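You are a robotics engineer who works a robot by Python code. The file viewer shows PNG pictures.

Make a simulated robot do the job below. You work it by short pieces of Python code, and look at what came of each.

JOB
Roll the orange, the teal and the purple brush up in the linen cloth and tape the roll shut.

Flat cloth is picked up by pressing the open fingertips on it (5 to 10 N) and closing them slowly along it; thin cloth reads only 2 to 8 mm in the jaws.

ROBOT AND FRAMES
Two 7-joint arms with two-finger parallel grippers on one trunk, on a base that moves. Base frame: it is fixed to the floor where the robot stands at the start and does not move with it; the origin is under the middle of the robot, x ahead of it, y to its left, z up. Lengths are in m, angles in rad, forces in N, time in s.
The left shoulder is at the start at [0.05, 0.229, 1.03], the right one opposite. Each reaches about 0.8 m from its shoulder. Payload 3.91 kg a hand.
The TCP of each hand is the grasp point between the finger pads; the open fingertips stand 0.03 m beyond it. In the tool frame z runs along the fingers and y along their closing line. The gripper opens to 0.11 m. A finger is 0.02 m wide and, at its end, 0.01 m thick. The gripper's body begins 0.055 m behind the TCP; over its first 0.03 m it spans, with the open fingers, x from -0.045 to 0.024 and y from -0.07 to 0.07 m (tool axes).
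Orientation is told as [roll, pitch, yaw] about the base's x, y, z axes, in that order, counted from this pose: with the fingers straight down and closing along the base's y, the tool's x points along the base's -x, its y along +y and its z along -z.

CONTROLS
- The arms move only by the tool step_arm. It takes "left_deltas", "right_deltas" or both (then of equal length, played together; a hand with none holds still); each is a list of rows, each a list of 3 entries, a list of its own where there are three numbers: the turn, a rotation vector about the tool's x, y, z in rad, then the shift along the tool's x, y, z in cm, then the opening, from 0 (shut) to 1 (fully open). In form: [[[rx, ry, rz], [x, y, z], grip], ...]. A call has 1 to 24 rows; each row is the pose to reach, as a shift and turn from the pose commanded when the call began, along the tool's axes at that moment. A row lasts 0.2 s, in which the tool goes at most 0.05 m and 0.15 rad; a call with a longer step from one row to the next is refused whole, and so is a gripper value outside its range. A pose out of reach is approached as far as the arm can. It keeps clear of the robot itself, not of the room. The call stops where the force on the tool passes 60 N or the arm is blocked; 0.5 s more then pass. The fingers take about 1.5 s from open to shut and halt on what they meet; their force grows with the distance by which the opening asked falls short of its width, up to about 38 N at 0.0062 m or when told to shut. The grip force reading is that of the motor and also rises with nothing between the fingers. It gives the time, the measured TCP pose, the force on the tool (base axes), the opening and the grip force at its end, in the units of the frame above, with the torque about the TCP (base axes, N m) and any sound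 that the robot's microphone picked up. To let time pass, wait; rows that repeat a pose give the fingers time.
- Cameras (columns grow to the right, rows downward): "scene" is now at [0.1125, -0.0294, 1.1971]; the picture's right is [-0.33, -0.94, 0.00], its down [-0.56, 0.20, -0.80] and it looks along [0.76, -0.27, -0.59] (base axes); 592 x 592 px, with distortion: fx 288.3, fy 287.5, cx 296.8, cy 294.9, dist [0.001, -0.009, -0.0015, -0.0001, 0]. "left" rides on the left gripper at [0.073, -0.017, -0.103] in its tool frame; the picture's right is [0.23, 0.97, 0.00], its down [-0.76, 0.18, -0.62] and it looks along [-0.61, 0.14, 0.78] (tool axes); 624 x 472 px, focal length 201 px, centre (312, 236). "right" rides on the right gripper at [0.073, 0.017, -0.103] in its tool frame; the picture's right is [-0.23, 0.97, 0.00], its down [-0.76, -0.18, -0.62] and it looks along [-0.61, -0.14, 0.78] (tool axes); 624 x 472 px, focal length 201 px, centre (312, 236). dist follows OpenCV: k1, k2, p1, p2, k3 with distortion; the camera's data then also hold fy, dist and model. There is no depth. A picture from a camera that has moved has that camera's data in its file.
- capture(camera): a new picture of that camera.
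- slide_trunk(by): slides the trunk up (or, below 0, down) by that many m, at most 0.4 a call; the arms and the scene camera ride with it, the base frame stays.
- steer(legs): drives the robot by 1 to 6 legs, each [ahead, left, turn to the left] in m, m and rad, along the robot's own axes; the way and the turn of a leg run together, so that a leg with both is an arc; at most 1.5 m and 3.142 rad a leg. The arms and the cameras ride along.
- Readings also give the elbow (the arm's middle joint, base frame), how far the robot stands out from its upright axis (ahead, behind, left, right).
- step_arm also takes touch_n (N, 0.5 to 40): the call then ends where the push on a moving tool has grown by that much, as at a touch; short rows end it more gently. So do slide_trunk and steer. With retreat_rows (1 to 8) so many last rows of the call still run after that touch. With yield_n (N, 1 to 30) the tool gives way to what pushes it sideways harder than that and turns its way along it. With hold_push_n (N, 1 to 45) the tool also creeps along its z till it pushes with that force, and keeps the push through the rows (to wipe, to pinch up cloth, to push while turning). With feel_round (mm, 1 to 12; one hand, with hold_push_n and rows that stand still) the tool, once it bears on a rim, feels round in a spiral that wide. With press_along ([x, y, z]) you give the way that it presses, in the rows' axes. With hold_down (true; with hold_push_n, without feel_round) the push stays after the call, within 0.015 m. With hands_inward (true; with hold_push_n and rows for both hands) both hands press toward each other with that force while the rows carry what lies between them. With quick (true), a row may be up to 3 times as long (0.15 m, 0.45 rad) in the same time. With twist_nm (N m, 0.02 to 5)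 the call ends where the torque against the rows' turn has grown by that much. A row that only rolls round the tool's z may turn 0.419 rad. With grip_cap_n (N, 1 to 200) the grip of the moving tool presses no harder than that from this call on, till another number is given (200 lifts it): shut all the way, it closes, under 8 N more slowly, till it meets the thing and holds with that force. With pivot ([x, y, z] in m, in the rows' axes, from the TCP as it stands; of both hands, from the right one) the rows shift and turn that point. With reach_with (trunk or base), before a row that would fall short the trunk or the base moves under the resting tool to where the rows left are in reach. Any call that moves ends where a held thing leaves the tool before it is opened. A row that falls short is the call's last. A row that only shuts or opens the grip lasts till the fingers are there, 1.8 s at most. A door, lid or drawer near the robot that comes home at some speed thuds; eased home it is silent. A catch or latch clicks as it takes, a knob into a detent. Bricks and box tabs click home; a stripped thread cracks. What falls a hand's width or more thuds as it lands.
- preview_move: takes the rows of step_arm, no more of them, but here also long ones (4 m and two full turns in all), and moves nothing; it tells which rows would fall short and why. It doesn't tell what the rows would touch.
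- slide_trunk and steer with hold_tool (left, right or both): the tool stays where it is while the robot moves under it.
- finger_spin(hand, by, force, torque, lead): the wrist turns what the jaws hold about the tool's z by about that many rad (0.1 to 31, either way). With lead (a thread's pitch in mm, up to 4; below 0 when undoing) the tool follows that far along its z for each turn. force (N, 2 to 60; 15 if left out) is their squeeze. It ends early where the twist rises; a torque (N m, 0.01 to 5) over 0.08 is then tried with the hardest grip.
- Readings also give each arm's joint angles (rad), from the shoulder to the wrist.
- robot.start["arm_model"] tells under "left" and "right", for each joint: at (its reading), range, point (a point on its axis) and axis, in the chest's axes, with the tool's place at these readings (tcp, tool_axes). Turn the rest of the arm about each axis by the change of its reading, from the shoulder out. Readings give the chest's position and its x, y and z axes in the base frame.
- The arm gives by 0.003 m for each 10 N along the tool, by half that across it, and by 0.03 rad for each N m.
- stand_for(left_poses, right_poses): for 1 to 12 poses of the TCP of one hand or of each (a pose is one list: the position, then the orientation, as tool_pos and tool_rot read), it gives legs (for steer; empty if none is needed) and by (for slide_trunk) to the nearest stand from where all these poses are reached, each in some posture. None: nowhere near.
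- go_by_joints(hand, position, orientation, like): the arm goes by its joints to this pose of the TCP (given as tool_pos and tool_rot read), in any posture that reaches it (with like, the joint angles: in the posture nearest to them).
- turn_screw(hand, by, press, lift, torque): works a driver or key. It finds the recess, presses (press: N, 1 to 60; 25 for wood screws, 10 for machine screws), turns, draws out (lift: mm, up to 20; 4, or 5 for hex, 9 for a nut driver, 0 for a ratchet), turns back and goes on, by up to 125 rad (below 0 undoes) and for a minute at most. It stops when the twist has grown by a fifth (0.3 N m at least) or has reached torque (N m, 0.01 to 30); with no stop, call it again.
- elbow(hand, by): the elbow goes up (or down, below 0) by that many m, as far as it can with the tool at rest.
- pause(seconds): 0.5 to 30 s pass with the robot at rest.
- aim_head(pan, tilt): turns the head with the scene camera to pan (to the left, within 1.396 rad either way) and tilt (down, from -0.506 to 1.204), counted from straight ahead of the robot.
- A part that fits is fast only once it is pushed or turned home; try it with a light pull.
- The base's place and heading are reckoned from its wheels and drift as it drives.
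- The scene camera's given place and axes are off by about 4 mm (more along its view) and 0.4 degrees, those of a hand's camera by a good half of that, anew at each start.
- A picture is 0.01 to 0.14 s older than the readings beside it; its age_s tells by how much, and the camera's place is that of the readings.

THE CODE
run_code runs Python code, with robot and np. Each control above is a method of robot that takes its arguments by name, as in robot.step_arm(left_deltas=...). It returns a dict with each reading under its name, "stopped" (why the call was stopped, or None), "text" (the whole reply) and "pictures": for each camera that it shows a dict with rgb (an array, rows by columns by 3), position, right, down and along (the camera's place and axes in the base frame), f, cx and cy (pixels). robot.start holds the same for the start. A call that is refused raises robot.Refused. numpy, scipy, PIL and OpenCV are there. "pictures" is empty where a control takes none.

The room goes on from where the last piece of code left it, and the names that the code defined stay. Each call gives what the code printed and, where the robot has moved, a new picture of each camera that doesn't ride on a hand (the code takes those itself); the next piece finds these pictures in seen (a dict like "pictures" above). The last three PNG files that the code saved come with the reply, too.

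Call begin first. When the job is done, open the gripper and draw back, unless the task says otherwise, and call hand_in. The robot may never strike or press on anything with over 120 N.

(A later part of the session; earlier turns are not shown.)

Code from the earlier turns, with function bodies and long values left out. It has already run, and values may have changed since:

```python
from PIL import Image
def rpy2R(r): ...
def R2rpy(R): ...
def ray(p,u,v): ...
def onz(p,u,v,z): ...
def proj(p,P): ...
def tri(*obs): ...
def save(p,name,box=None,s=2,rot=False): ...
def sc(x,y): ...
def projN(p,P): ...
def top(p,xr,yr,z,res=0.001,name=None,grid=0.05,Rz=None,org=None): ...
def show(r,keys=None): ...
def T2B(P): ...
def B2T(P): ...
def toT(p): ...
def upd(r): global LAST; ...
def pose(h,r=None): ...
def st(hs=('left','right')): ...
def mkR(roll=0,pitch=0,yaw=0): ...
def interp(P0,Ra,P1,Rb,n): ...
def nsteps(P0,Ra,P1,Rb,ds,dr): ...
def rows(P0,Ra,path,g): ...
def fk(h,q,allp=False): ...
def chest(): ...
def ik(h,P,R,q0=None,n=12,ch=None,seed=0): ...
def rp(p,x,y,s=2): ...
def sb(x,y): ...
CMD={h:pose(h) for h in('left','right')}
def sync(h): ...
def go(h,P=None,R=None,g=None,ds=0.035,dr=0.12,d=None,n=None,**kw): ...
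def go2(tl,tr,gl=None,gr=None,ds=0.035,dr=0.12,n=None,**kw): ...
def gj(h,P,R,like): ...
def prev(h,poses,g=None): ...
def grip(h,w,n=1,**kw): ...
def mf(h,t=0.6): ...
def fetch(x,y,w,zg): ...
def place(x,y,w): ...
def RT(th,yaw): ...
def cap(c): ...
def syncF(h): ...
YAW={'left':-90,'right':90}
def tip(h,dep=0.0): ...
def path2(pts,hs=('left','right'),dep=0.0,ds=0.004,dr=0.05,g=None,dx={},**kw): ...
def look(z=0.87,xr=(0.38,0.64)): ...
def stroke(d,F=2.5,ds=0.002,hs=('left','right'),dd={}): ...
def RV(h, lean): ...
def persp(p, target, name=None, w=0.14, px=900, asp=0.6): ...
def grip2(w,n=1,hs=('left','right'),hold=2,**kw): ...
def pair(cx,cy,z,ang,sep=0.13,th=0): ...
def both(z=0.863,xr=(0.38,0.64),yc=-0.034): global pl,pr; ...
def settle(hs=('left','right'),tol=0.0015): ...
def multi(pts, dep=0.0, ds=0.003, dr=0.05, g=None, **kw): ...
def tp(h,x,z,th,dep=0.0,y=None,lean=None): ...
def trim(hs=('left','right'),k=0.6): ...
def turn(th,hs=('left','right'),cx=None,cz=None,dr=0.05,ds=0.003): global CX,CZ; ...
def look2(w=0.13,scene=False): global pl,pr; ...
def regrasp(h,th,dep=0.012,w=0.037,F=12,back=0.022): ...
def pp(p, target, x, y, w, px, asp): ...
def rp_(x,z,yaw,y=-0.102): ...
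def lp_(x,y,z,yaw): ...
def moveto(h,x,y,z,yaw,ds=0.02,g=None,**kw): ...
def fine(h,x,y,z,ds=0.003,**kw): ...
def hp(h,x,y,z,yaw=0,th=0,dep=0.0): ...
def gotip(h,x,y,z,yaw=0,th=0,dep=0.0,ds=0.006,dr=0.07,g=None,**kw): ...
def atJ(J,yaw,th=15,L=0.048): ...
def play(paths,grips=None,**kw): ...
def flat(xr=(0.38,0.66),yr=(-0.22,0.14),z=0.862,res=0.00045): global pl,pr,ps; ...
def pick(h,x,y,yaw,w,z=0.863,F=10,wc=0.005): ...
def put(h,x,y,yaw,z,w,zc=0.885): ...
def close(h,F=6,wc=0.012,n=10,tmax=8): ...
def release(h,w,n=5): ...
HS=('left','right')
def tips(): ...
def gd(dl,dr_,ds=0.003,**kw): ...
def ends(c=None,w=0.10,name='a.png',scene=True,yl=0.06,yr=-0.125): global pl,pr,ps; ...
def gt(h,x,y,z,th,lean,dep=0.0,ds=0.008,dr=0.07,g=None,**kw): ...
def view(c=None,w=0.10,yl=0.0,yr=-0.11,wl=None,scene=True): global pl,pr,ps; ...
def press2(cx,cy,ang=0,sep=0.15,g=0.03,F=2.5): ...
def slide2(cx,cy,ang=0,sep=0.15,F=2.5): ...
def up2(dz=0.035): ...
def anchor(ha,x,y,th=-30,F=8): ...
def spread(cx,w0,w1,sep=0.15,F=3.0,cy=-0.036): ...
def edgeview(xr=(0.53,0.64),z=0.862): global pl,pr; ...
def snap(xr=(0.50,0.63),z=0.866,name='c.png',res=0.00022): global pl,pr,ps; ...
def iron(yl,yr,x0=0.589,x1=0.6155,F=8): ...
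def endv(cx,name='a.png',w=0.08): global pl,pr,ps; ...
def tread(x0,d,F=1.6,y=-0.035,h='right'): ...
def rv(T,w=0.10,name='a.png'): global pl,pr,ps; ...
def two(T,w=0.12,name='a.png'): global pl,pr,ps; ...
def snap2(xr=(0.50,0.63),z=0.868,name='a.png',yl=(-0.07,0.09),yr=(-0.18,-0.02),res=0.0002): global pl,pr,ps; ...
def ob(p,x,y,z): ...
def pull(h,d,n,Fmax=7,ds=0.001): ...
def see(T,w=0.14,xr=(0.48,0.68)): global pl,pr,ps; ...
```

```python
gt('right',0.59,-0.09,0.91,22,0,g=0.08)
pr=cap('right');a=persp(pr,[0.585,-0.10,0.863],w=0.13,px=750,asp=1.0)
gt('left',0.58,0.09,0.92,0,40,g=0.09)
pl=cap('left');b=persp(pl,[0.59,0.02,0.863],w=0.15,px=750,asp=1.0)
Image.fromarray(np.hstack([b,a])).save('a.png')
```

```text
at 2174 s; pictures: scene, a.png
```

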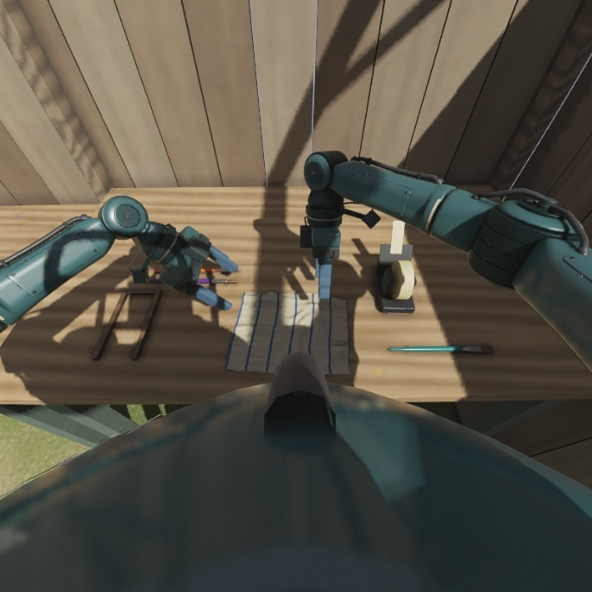

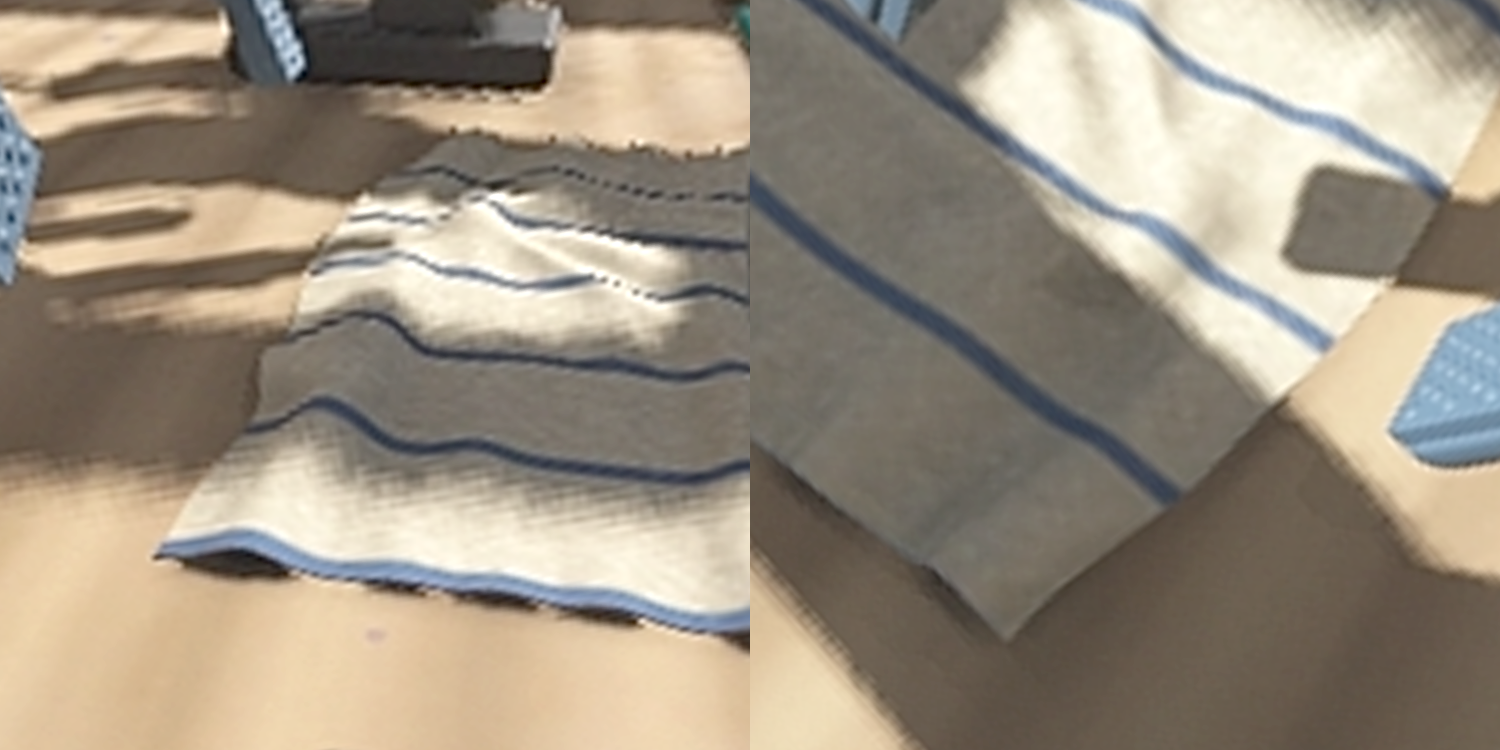

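```python
gt('right',0.50,-0.10,0.93,0,0,g=0.10)
gt('right',0.485,-0.10,0.90,0,40,g=0.10)
pr=cap('right');persp(pr,[0.575,-0.135,0.862],w=0.08,px=1000,asp=0.8,name='a.png');print(pr['position'])
```

```text
[ 0.46772538 -0.24119849  0.95659539]
at 2179 s; pictures: scene, a.png
```

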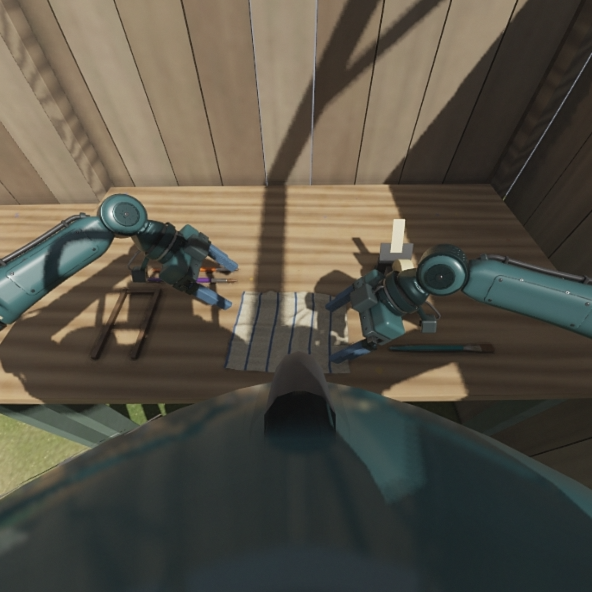

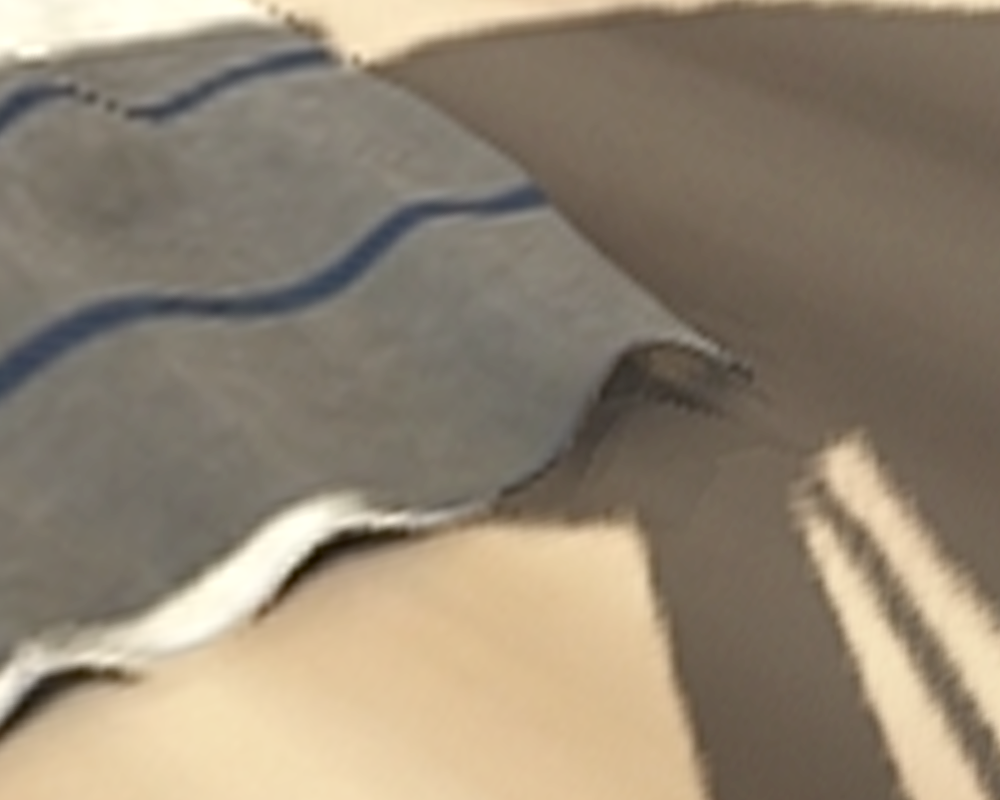

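```python
gt('left',0.52,0.06,0.94,0,0,g=0.02,dr=0.1,ds=0.012)
gt('right',0.50,-0.10,0.93,0,0,g=0.018,dr=0.1)
gt('right',0.548,-0.112,0.885,0,0,ds=0.01);settle(['right']);trim(['right'],0.7)
fine('right',0.548,-0.112,0.867,ds=0.004)
play({'right':[CMD['right']]*10},hold_push_n=6);syncF('right')
grip2(0.0,n=10,hs=('right',),hold=3,hold_push_n=6,grip_cap_n=15);syncF('right');settle();st(['right'])
gt('right',0.555,-0.112,0.905,10,0,ds=0.004)
pr=cap('right');a=persp(pr,[0.575,-0.12,0.885],w=0.12,px=700,asp=1.0)
gt('right',0.585,-0.112,0.915,25,0,ds=0.004)
pr=cap('right');b=persp(pr,[0.60,-0.12,0.89],w=0.14,px=700,asp=1.0)
Image.fromarray(np.hstack([a,b])).save('a.png')
```

```text
right pos [ 0.548  -0.1112  0.8912] rpy [0.002 0.    1.573] F [-1.  -1.3  7.5] M [-0.03  0.03 -0.03] open 0.0021 gf 15.7
  t 2198.1 stopped None
at 2203 s; pictures: scene, a.png
```

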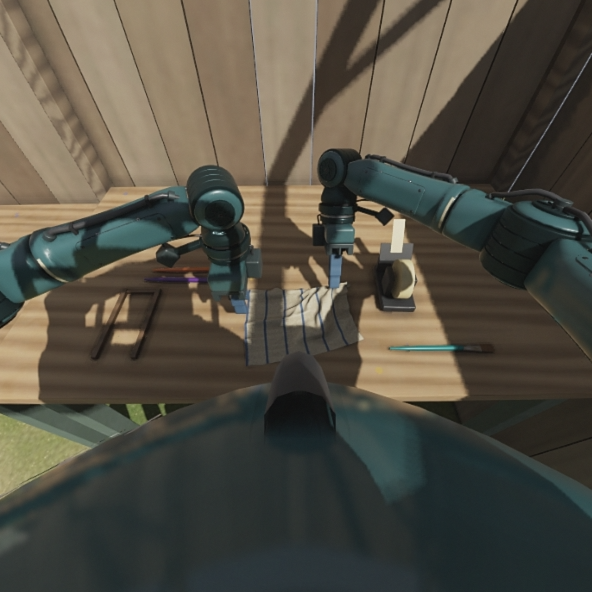

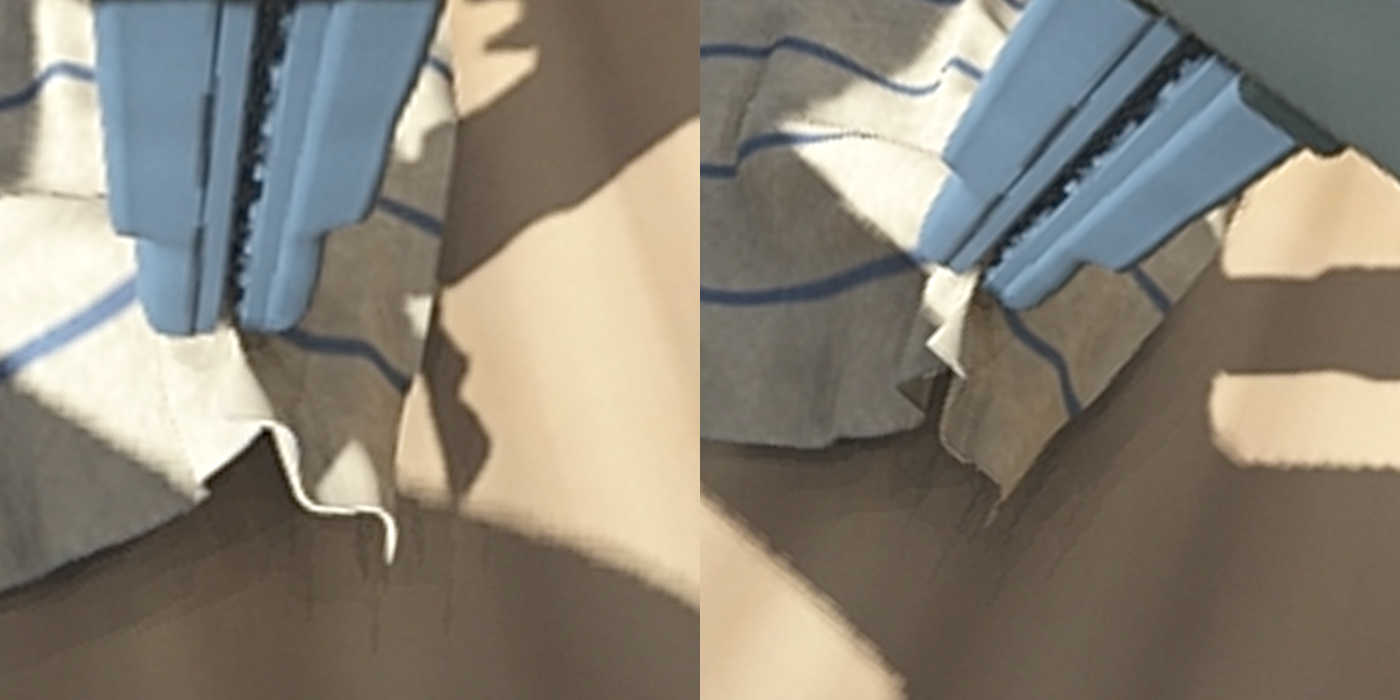

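```python
gt('right',0.59,-0.112,0.905,-15,0,ds=0.004)
gt('right',0.575,-0.112,0.885,-30,0,ds=0.003)
gt('right',0.552,-0.112,0.873,-20,0,ds=0.003)
release('right',0.02,n=6)
gt('right',0.545,-0.112,0.91,0,0,ds=0.006)
go2(tp('left',0.52,0.96,0,y=0.06),tp('right',0.52,0.96,0,y=-0.12),ds=0.015,gl=0.95,gr=0.95,grip_cap_n=200);settle()
flat(xr=(0.40,0.68),yr=(-0.20,0.14),res=0.00043)
```

```text
at 2215 s; pictures: scene, a.png, b.png
```

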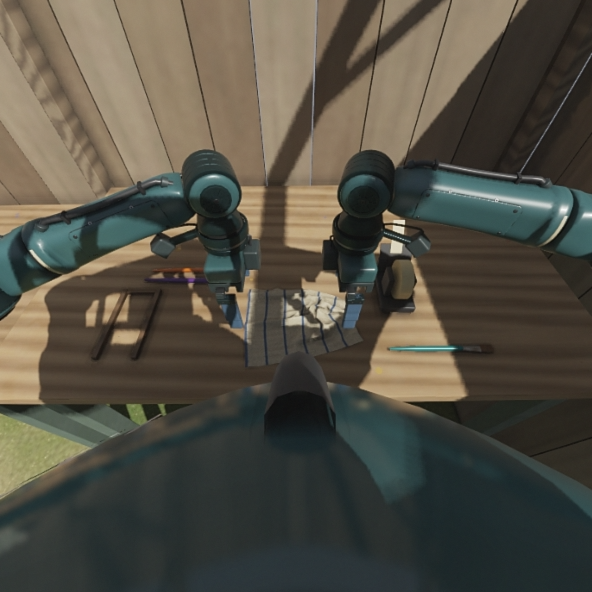

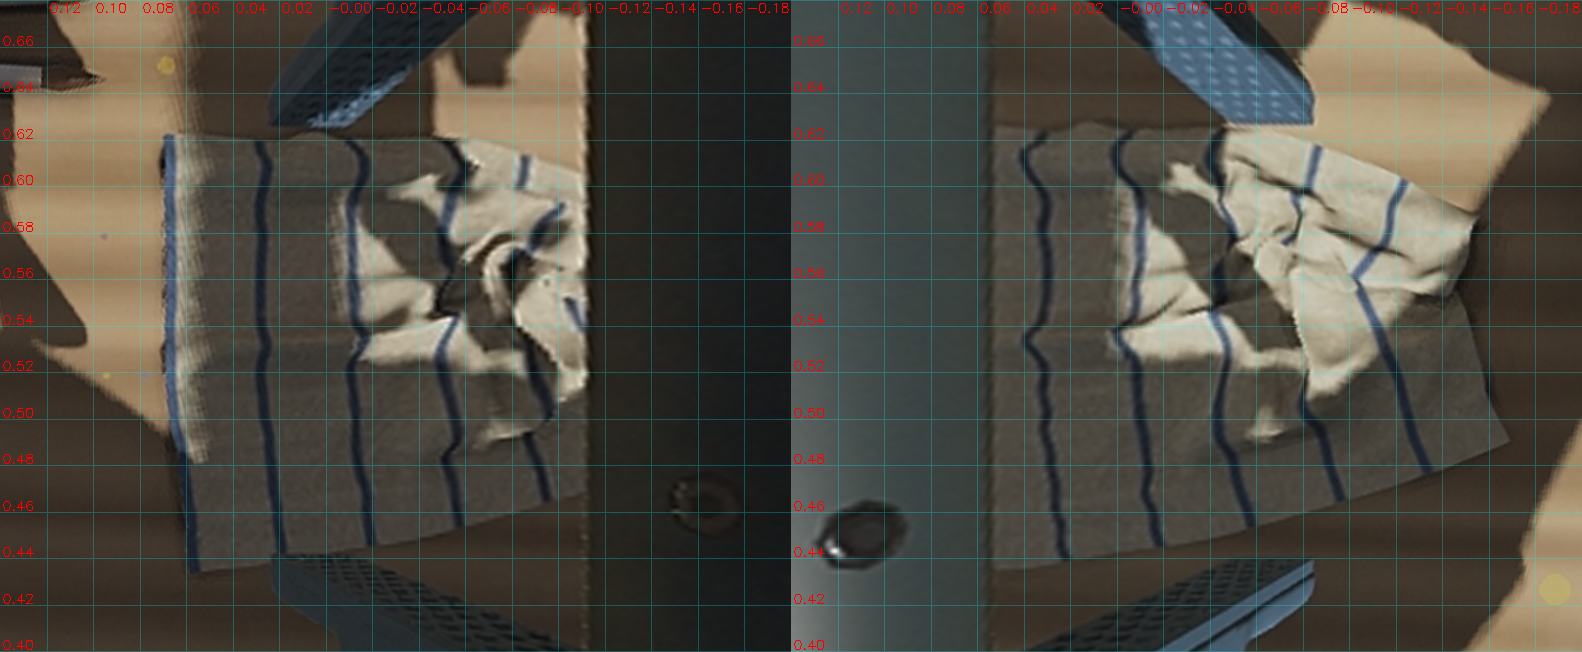

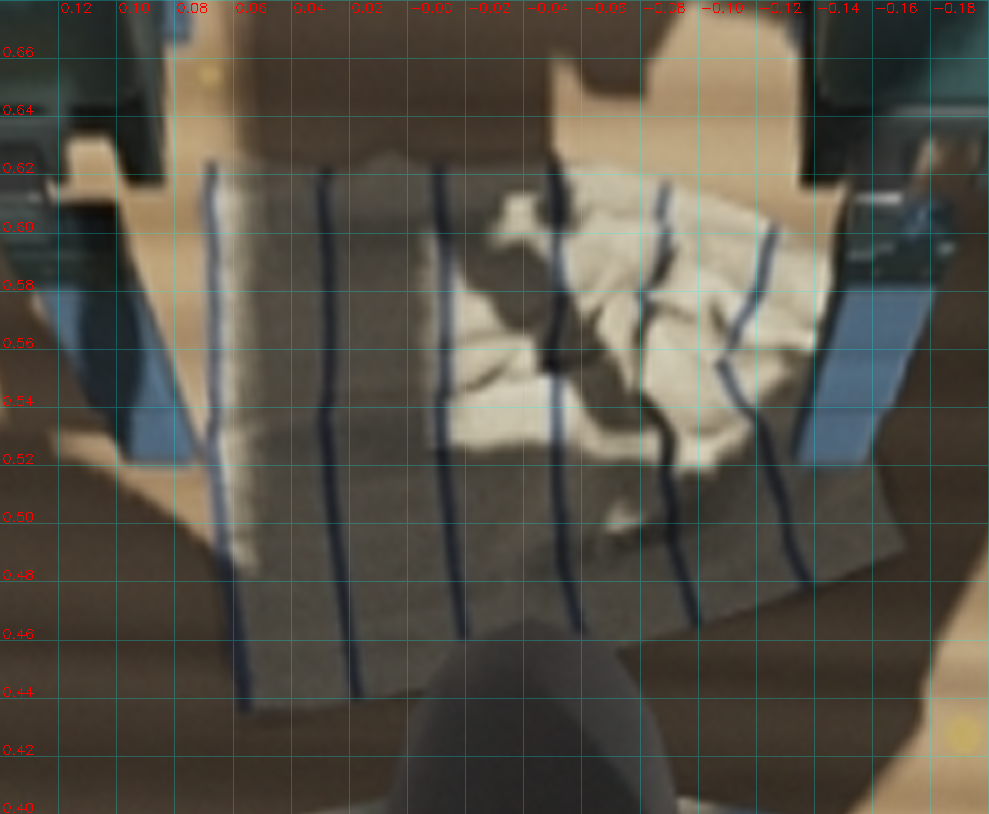

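```python
go2(*pair(0.470,-0.052,0.895,12,0.176),gl=0.018/0.11,gr=0.018/0.11,ds=0.015,grip_cap_n=200);settle();trim(k=0.7)
go2(*pair(0.470,-0.052,0.868,12,0.176),ds=0.005);print(tips())
pl=cap('left');pr=cap('right');xr=(0.41,0.53)
Image.fromarray(np.hstack([top(pl,xr,(-0.03,0.09),0.862,res=0.00016,grid=0.01),top(pr,xr,(-0.19,-0.07),0.862,res=0.00016,grid=0.01)])).save('a.png')
```

```text
{'left': array([0.4517, 0.0342, 0.869 ]), 'right': array([ 0.4879, -0.1394,  0.8685])}
at 2218 s; pictures: scene, a.png
```

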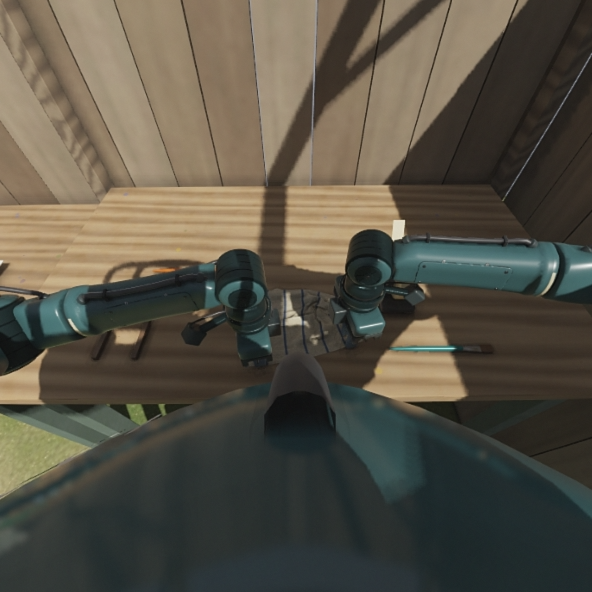

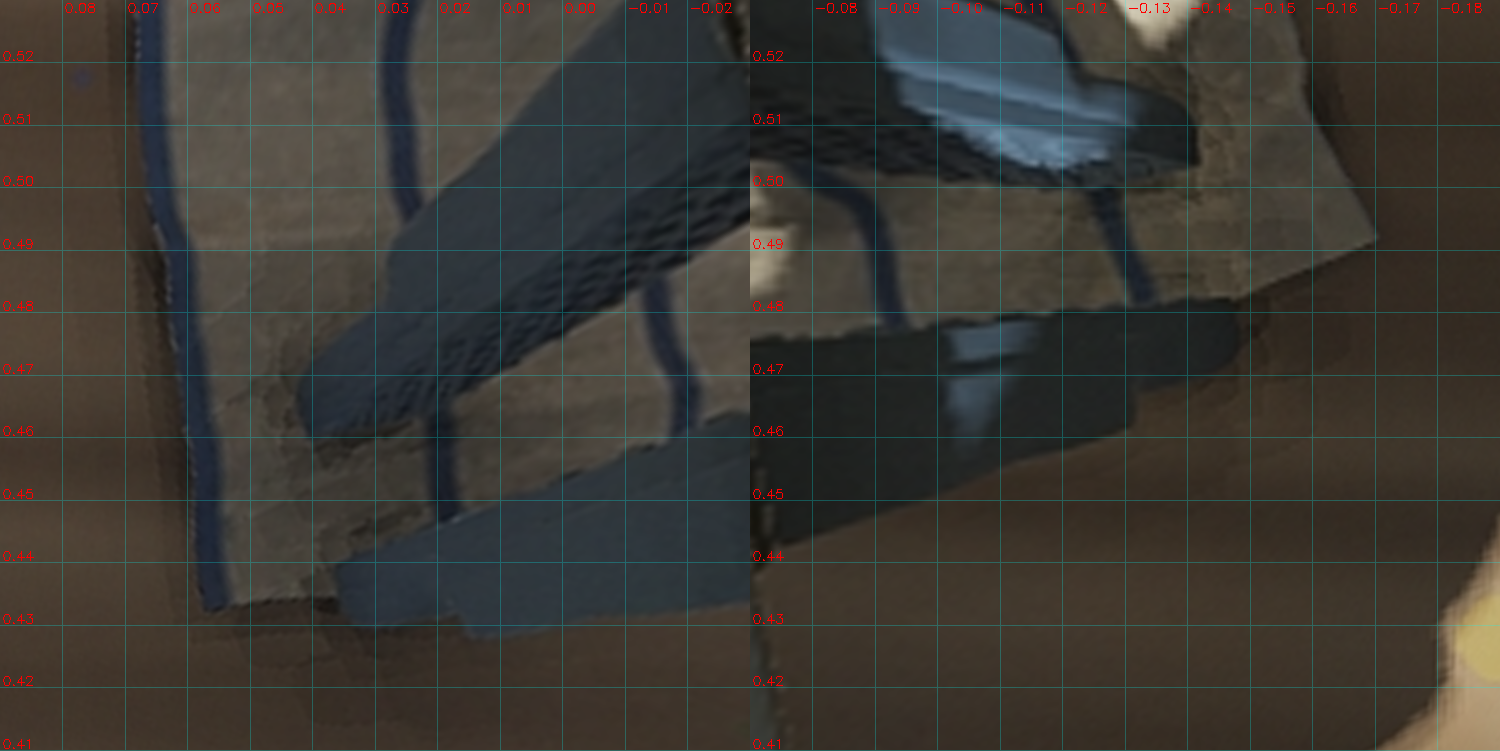

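```python
gd([0,0,-0.003],[0.004,0,-0.003],ds=0.002)
play({h:[CMD[h]]*10 for h in HS},hold_push_n=6)
for h in HS: syncF(h)
grip2(0.0,n=12,hold=3,hold_push_n=6,grip_cap_n=20)
for h in HS: syncF(h)
settle();st()
for h,i in(('left',0),('right',1)):
    print(prev(h,[pair(0.48,-0.04,0.96,5,0.178,-10)[i],pair(0.445,-0.03,1.055,0,0.178,-30)[i],pair(0.54,-0.03,0.96,0,0.178,0)[i],pair(0.62,-0.03,0.878,0,0.178,22)[i]]))
```

```text
left pos [0.4526 0.0337 0.8904] rpy [ 3.000e-03 -1.000e-03 -1.363e+00] F [-0.1 -0.   5.1] M [ 0.05 -0.01 -0.02] open 0.0015 gf 20.2
right pos [ 0.4933 -0.1382  0.8921] rpy [-0.002  0.     1.778] F [0.1 0.8 6.2] M [0.02 0.04 0.01] open 0.002 gf 19.5
  t 2241.5 stopped None
every row is in reach
every row is in reach
at 2242 s; pictures: scene
```

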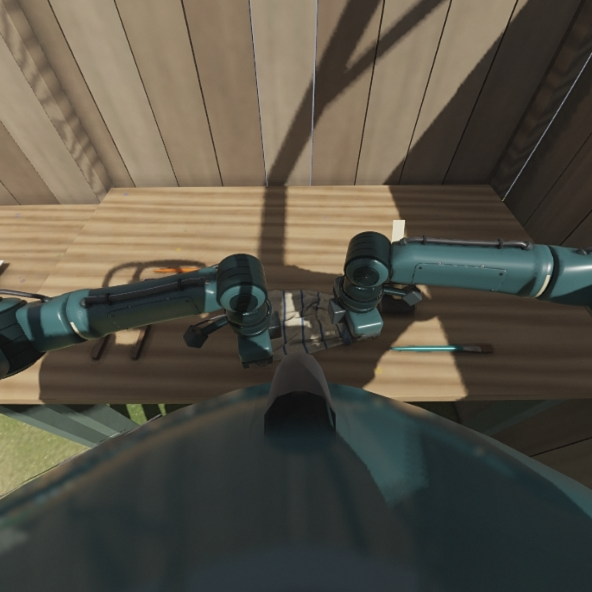

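```python
go2(*pair(0.475,-0.048,0.89,10,0.177,0),ds=0.006)
go2(*pair(0.48,-0.04,0.96,5,0.177,-10),ds=0.008,dr=0.05)
go2(*pair(0.445,-0.022,1.06,0,0.177,-30),ds=0.008,dr=0.05);upd(robot.pause(seconds=1));st()
pl=cap('left');pr=cap('right')
a=persp(pl,[0.445,0.03,0.93],w=0.2,px=700,asp=1.0);b=persp(pr,[0.445,-0.08,0.93],w=0.2,px=700,asp=1.0)
Image.fromarray(np.hstack([a,b])).save('a.png')
```

```text
left pos [0.4301 0.0656 1.0862] rpy [ 0.517  0.005 -1.566] F [ 0.1 -0.3 -0.5] M [0.   0.03 0.01] open 0.0015 gf 19.2
right pos [ 0.4307 -0.1106  1.0839] rpy [-0.517  0.006  1.572] F [ 0.3  0.4 -0.5] M [ 0.01  0.02 -0.02] open 0.002 gf 19.5
  t 2249.9 stopped None
at 2250 s; pictures: scene, a.png
```

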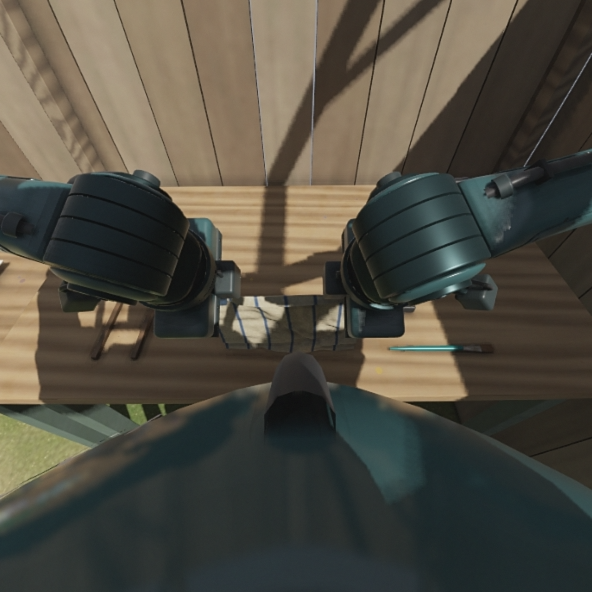

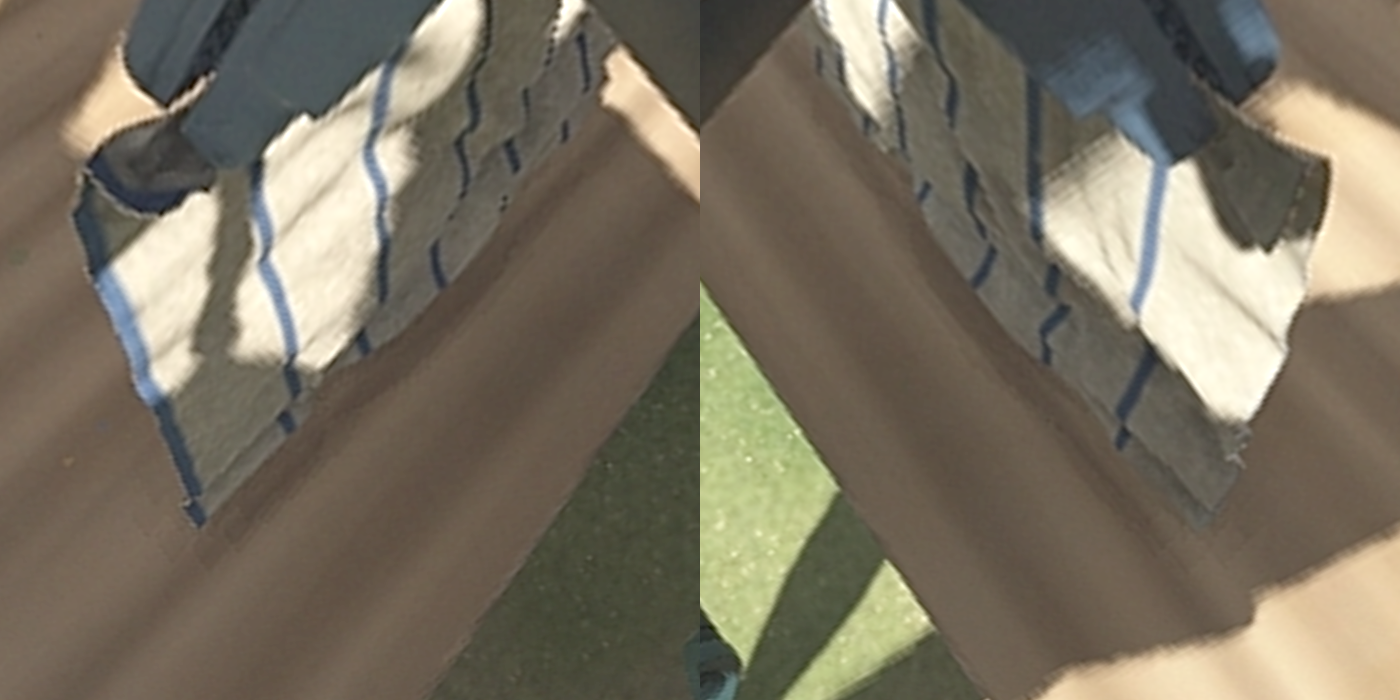

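```python
for (x,z,th) in [(0.46,1.034,-25),(0.505,1.015,-12),(0.565,0.96,5),(0.612,0.90,18),(0.626,0.879,22)]:
    go2(*pair(x,-0.022,z,0,0.177,th),ds=0.006,dr=0.05)
print(tips())
YY={'left':0.0665,'right':-0.1105}
for h in ('left','right'):
    release(h,0.013,n=5)
    gt(h,0.648,YY[h],0.90,12,0,ds=0.003,dr=0.04)
go2(tp('left',0.54,0.96,0,y=0.06),tp('right',0.54,0.96,0,y=-0.12),ds=0.015,gl=0.95,gr=0.95,grip_cap_n=200);settle()
flat(xr=(0.40,0.68),yr=(-0.20,0.14),res=0.00043)
```

```text
{'left': array([0.6243, 0.0656, 0.877 ]), 'right': array([ 0.6262, -0.1111,  0.8764])}
at 2273 s; pictures: scene, a.png, b.png
```

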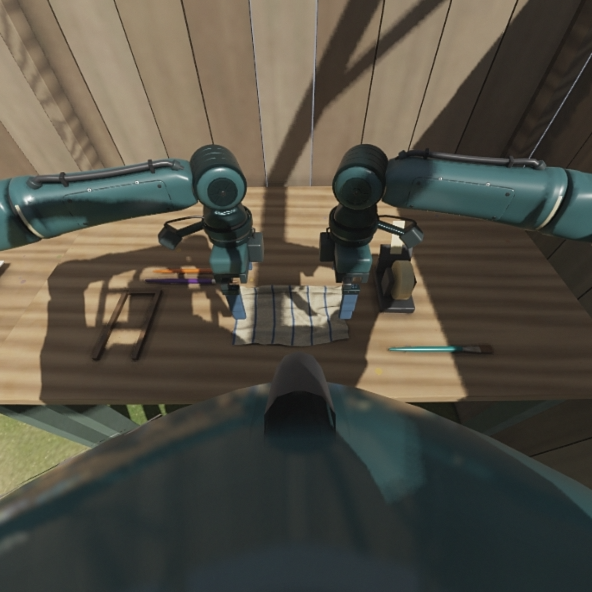

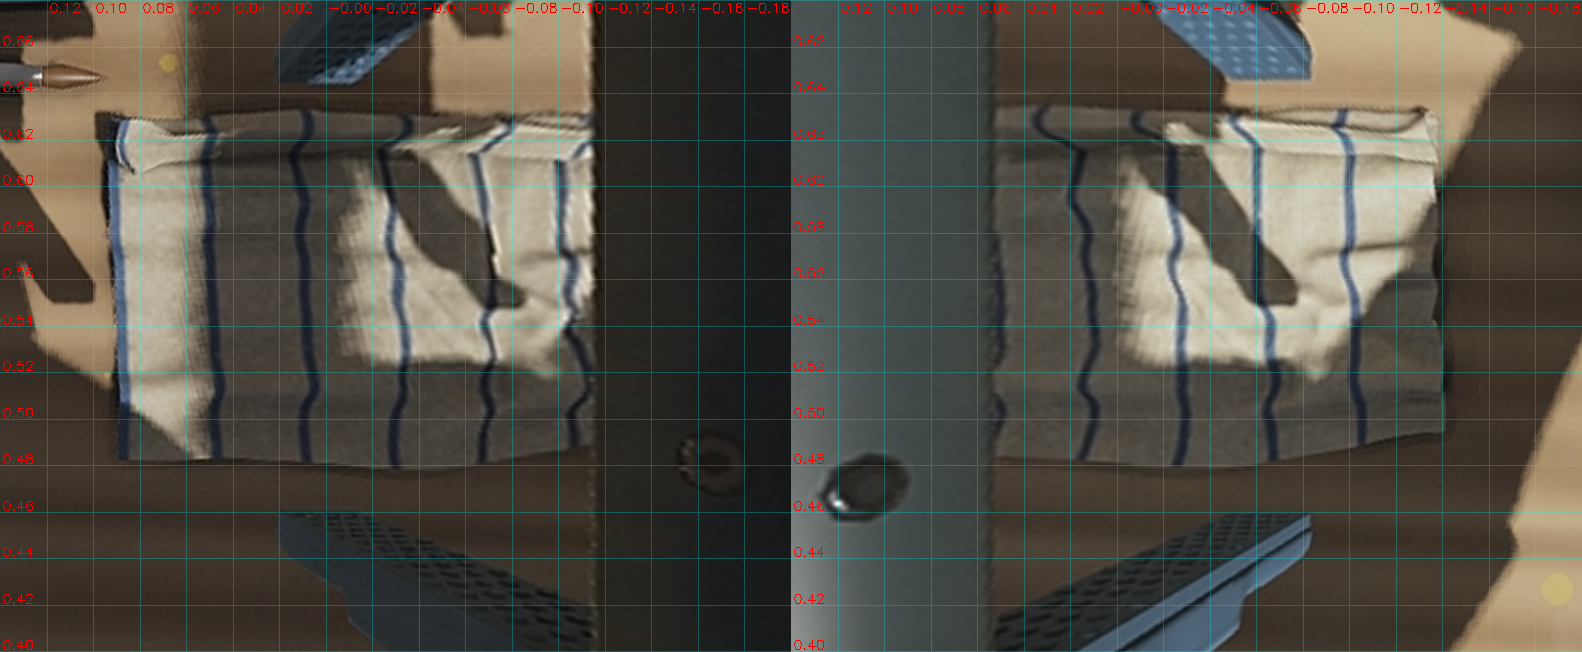

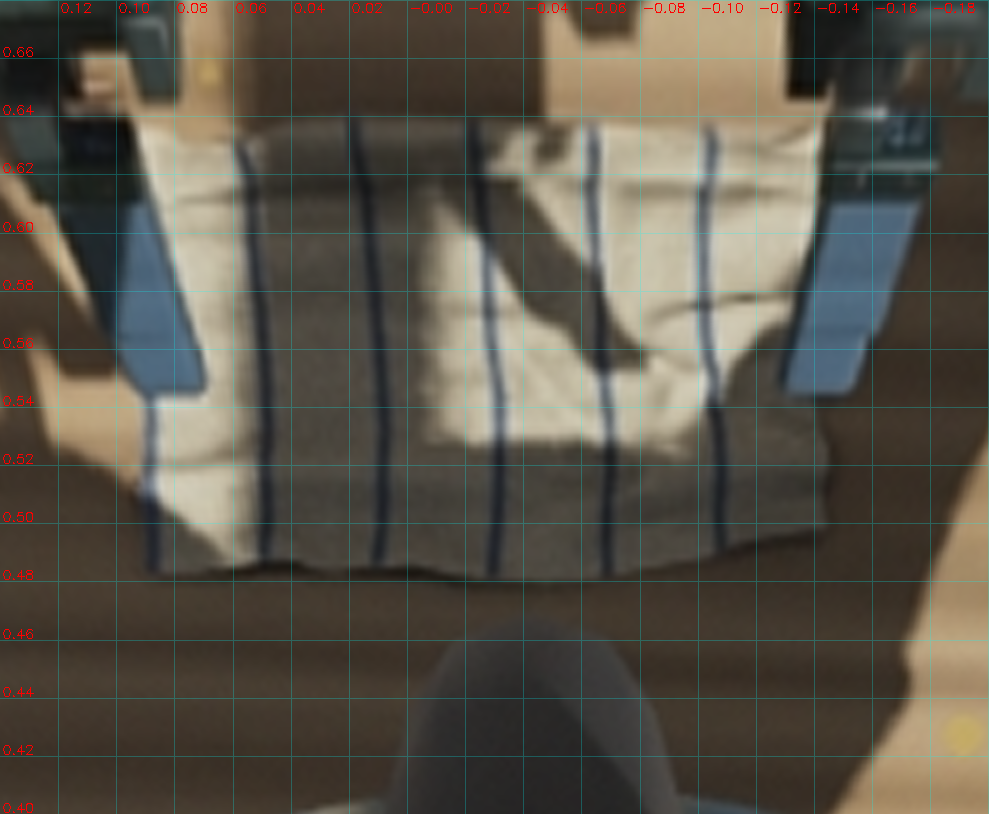

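```python
import inspect
print(tips())
```

```text
{'left': array([0.5394, 0.0578, 0.9595]), 'right': array([ 0.5389, -0.1199,  0.9587])}
at 2273 s; pictures: none, as the robot has not moved
```

```python
flat(xr=(0.40,0.70),yr=(-0.20,0.14))
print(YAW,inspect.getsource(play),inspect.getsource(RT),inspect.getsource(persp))
```

```text
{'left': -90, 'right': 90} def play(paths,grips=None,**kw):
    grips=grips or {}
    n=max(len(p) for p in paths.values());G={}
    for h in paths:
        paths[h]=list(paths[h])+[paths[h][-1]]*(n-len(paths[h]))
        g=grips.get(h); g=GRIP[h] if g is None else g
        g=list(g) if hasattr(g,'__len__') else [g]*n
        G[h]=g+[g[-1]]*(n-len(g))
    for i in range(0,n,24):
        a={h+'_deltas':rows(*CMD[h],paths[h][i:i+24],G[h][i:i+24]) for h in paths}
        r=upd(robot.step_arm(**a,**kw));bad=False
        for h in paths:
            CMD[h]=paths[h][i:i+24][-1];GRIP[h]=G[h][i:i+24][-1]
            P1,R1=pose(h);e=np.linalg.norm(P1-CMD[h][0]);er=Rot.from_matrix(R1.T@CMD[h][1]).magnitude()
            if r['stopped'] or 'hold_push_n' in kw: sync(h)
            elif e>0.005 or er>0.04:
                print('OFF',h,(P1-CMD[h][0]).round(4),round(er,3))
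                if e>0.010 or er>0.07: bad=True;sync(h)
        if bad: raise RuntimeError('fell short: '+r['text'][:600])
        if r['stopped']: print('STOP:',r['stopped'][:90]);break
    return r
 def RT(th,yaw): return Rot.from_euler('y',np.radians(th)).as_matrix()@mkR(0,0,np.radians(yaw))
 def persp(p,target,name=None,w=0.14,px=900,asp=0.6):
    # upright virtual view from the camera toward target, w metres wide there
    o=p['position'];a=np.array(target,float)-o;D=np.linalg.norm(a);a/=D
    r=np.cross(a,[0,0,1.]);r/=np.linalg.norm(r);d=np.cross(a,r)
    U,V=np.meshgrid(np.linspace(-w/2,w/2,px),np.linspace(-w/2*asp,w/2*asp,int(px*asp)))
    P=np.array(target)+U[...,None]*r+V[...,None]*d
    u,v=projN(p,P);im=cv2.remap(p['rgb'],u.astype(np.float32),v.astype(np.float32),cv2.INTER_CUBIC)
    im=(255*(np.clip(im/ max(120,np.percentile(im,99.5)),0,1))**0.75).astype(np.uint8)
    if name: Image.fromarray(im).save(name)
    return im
at 2273 s; pictures: a.png, b.png
```

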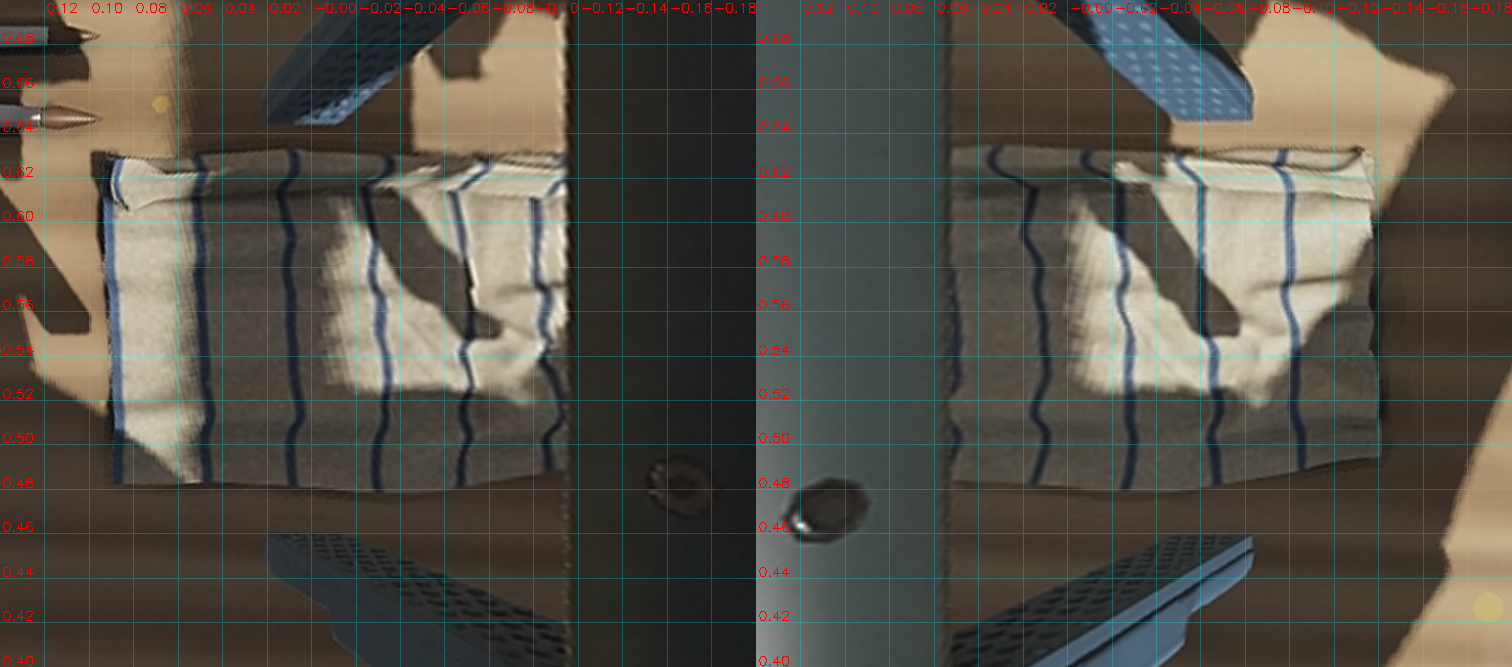

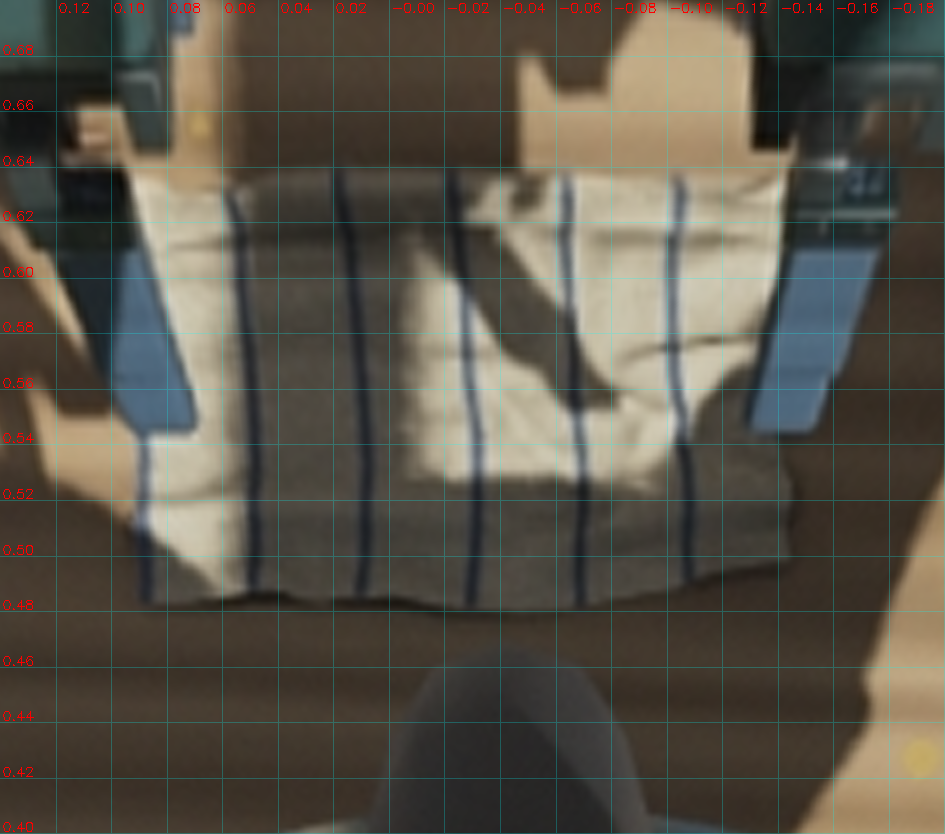

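```python
gt('left',0.55,0.085,0.925,0,45,g=0.105);settle(['left'])
pl=cap('left');print(pl['position'])
a=persp(pl,[0.555,0.09,0.865],w=0.19,px=1400,asp=0.45)
Image.fromarray(a).save('a.png')
```

```text
[0.52959064 0.23026063 0.96791276]
at 2276 s; pictures: scene, a.png
```

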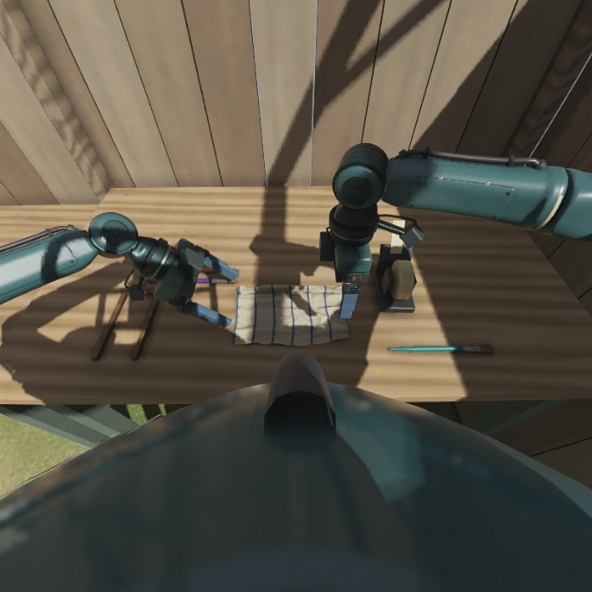

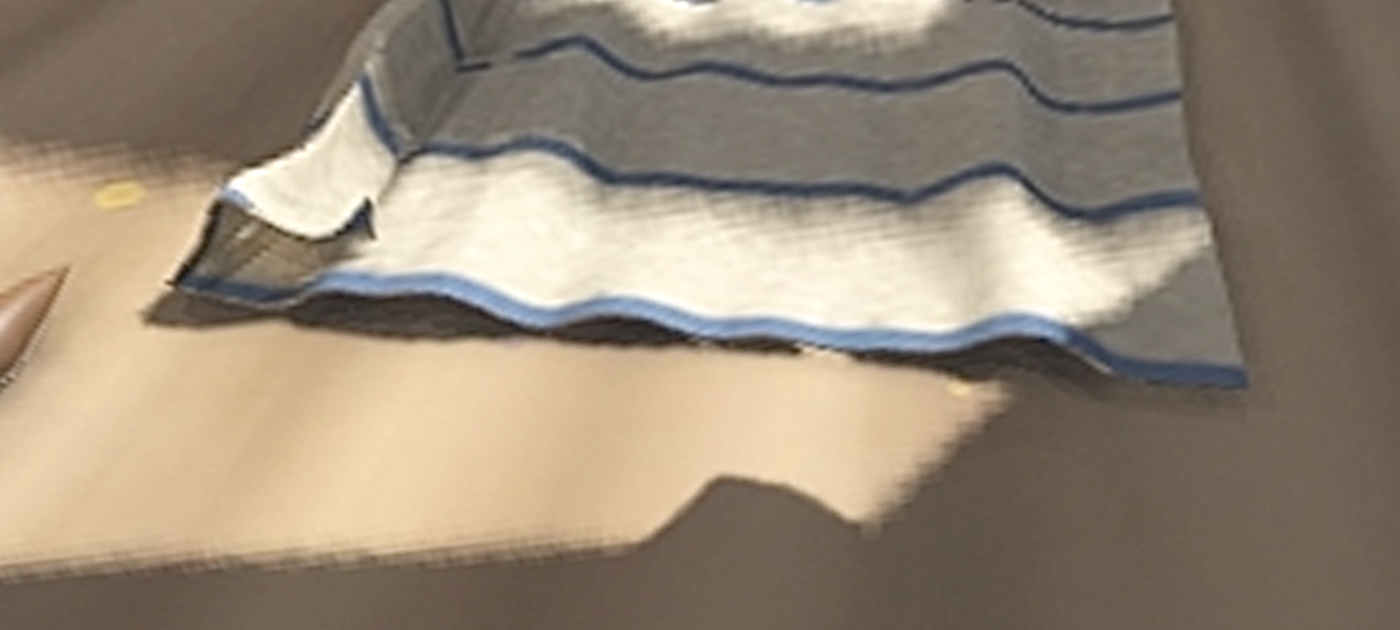

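```python
gt('left',0.54,0.06,0.96,0,0,g=0.05)
gt('right',0.485,-0.125,0.95,0,0,g=0.09)
gt('right',0.485,-0.13,0.925,0,40,g=0.09);settle(['right'])
pr=cap('right');print(pr['position'])
a=persp(pr,[0.55,-0.135,0.865],w=0.19,px=1400,asp=0.5)
Image.fromarray(a).save('a.png')
```

```text
[ 0.46895915 -0.27072985  0.98079538]
at 2283 s; pictures: scene, a.png
```

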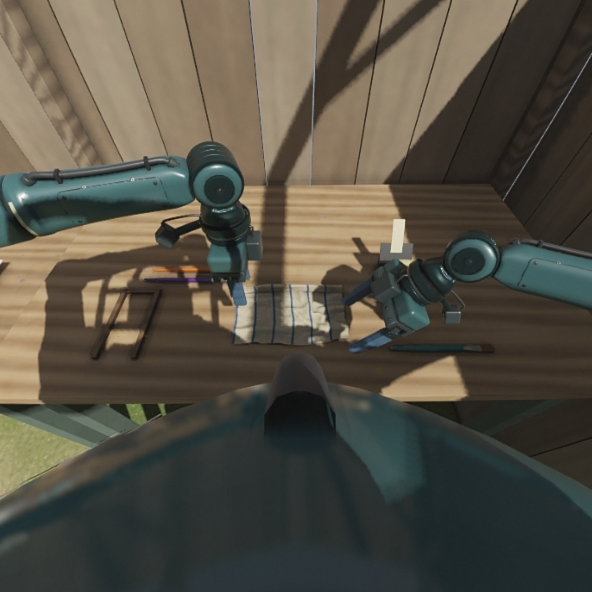

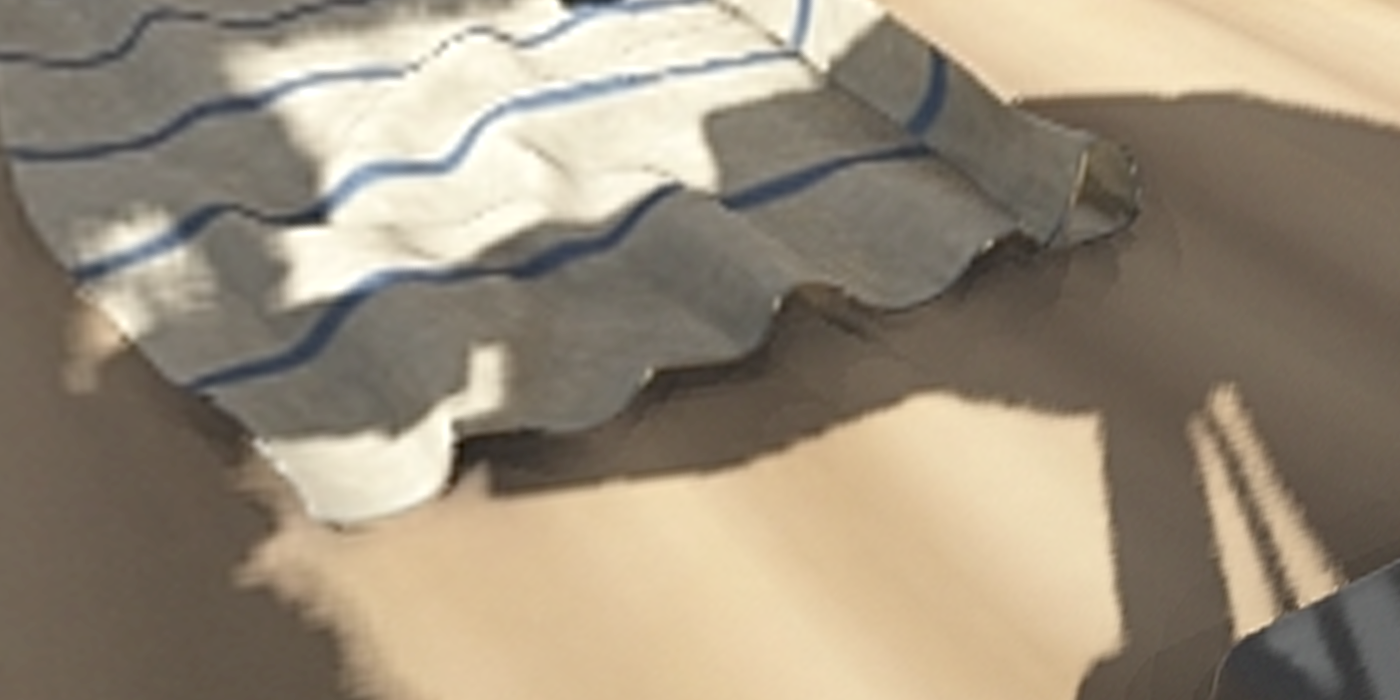

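```python
gt('right',0.485,-0.11,0.95,0,0,g=0.05)
spread(0.597,0.03,0.072,sep=0.16,F=3,cy=-0.024)
up2(0.03);grip2(0.10,n=2)
flat(xr=(0.42,0.70),yr=(-0.18,0.12))
```

```text
at 2300 s; pictures: scene, a.png, b.png
```

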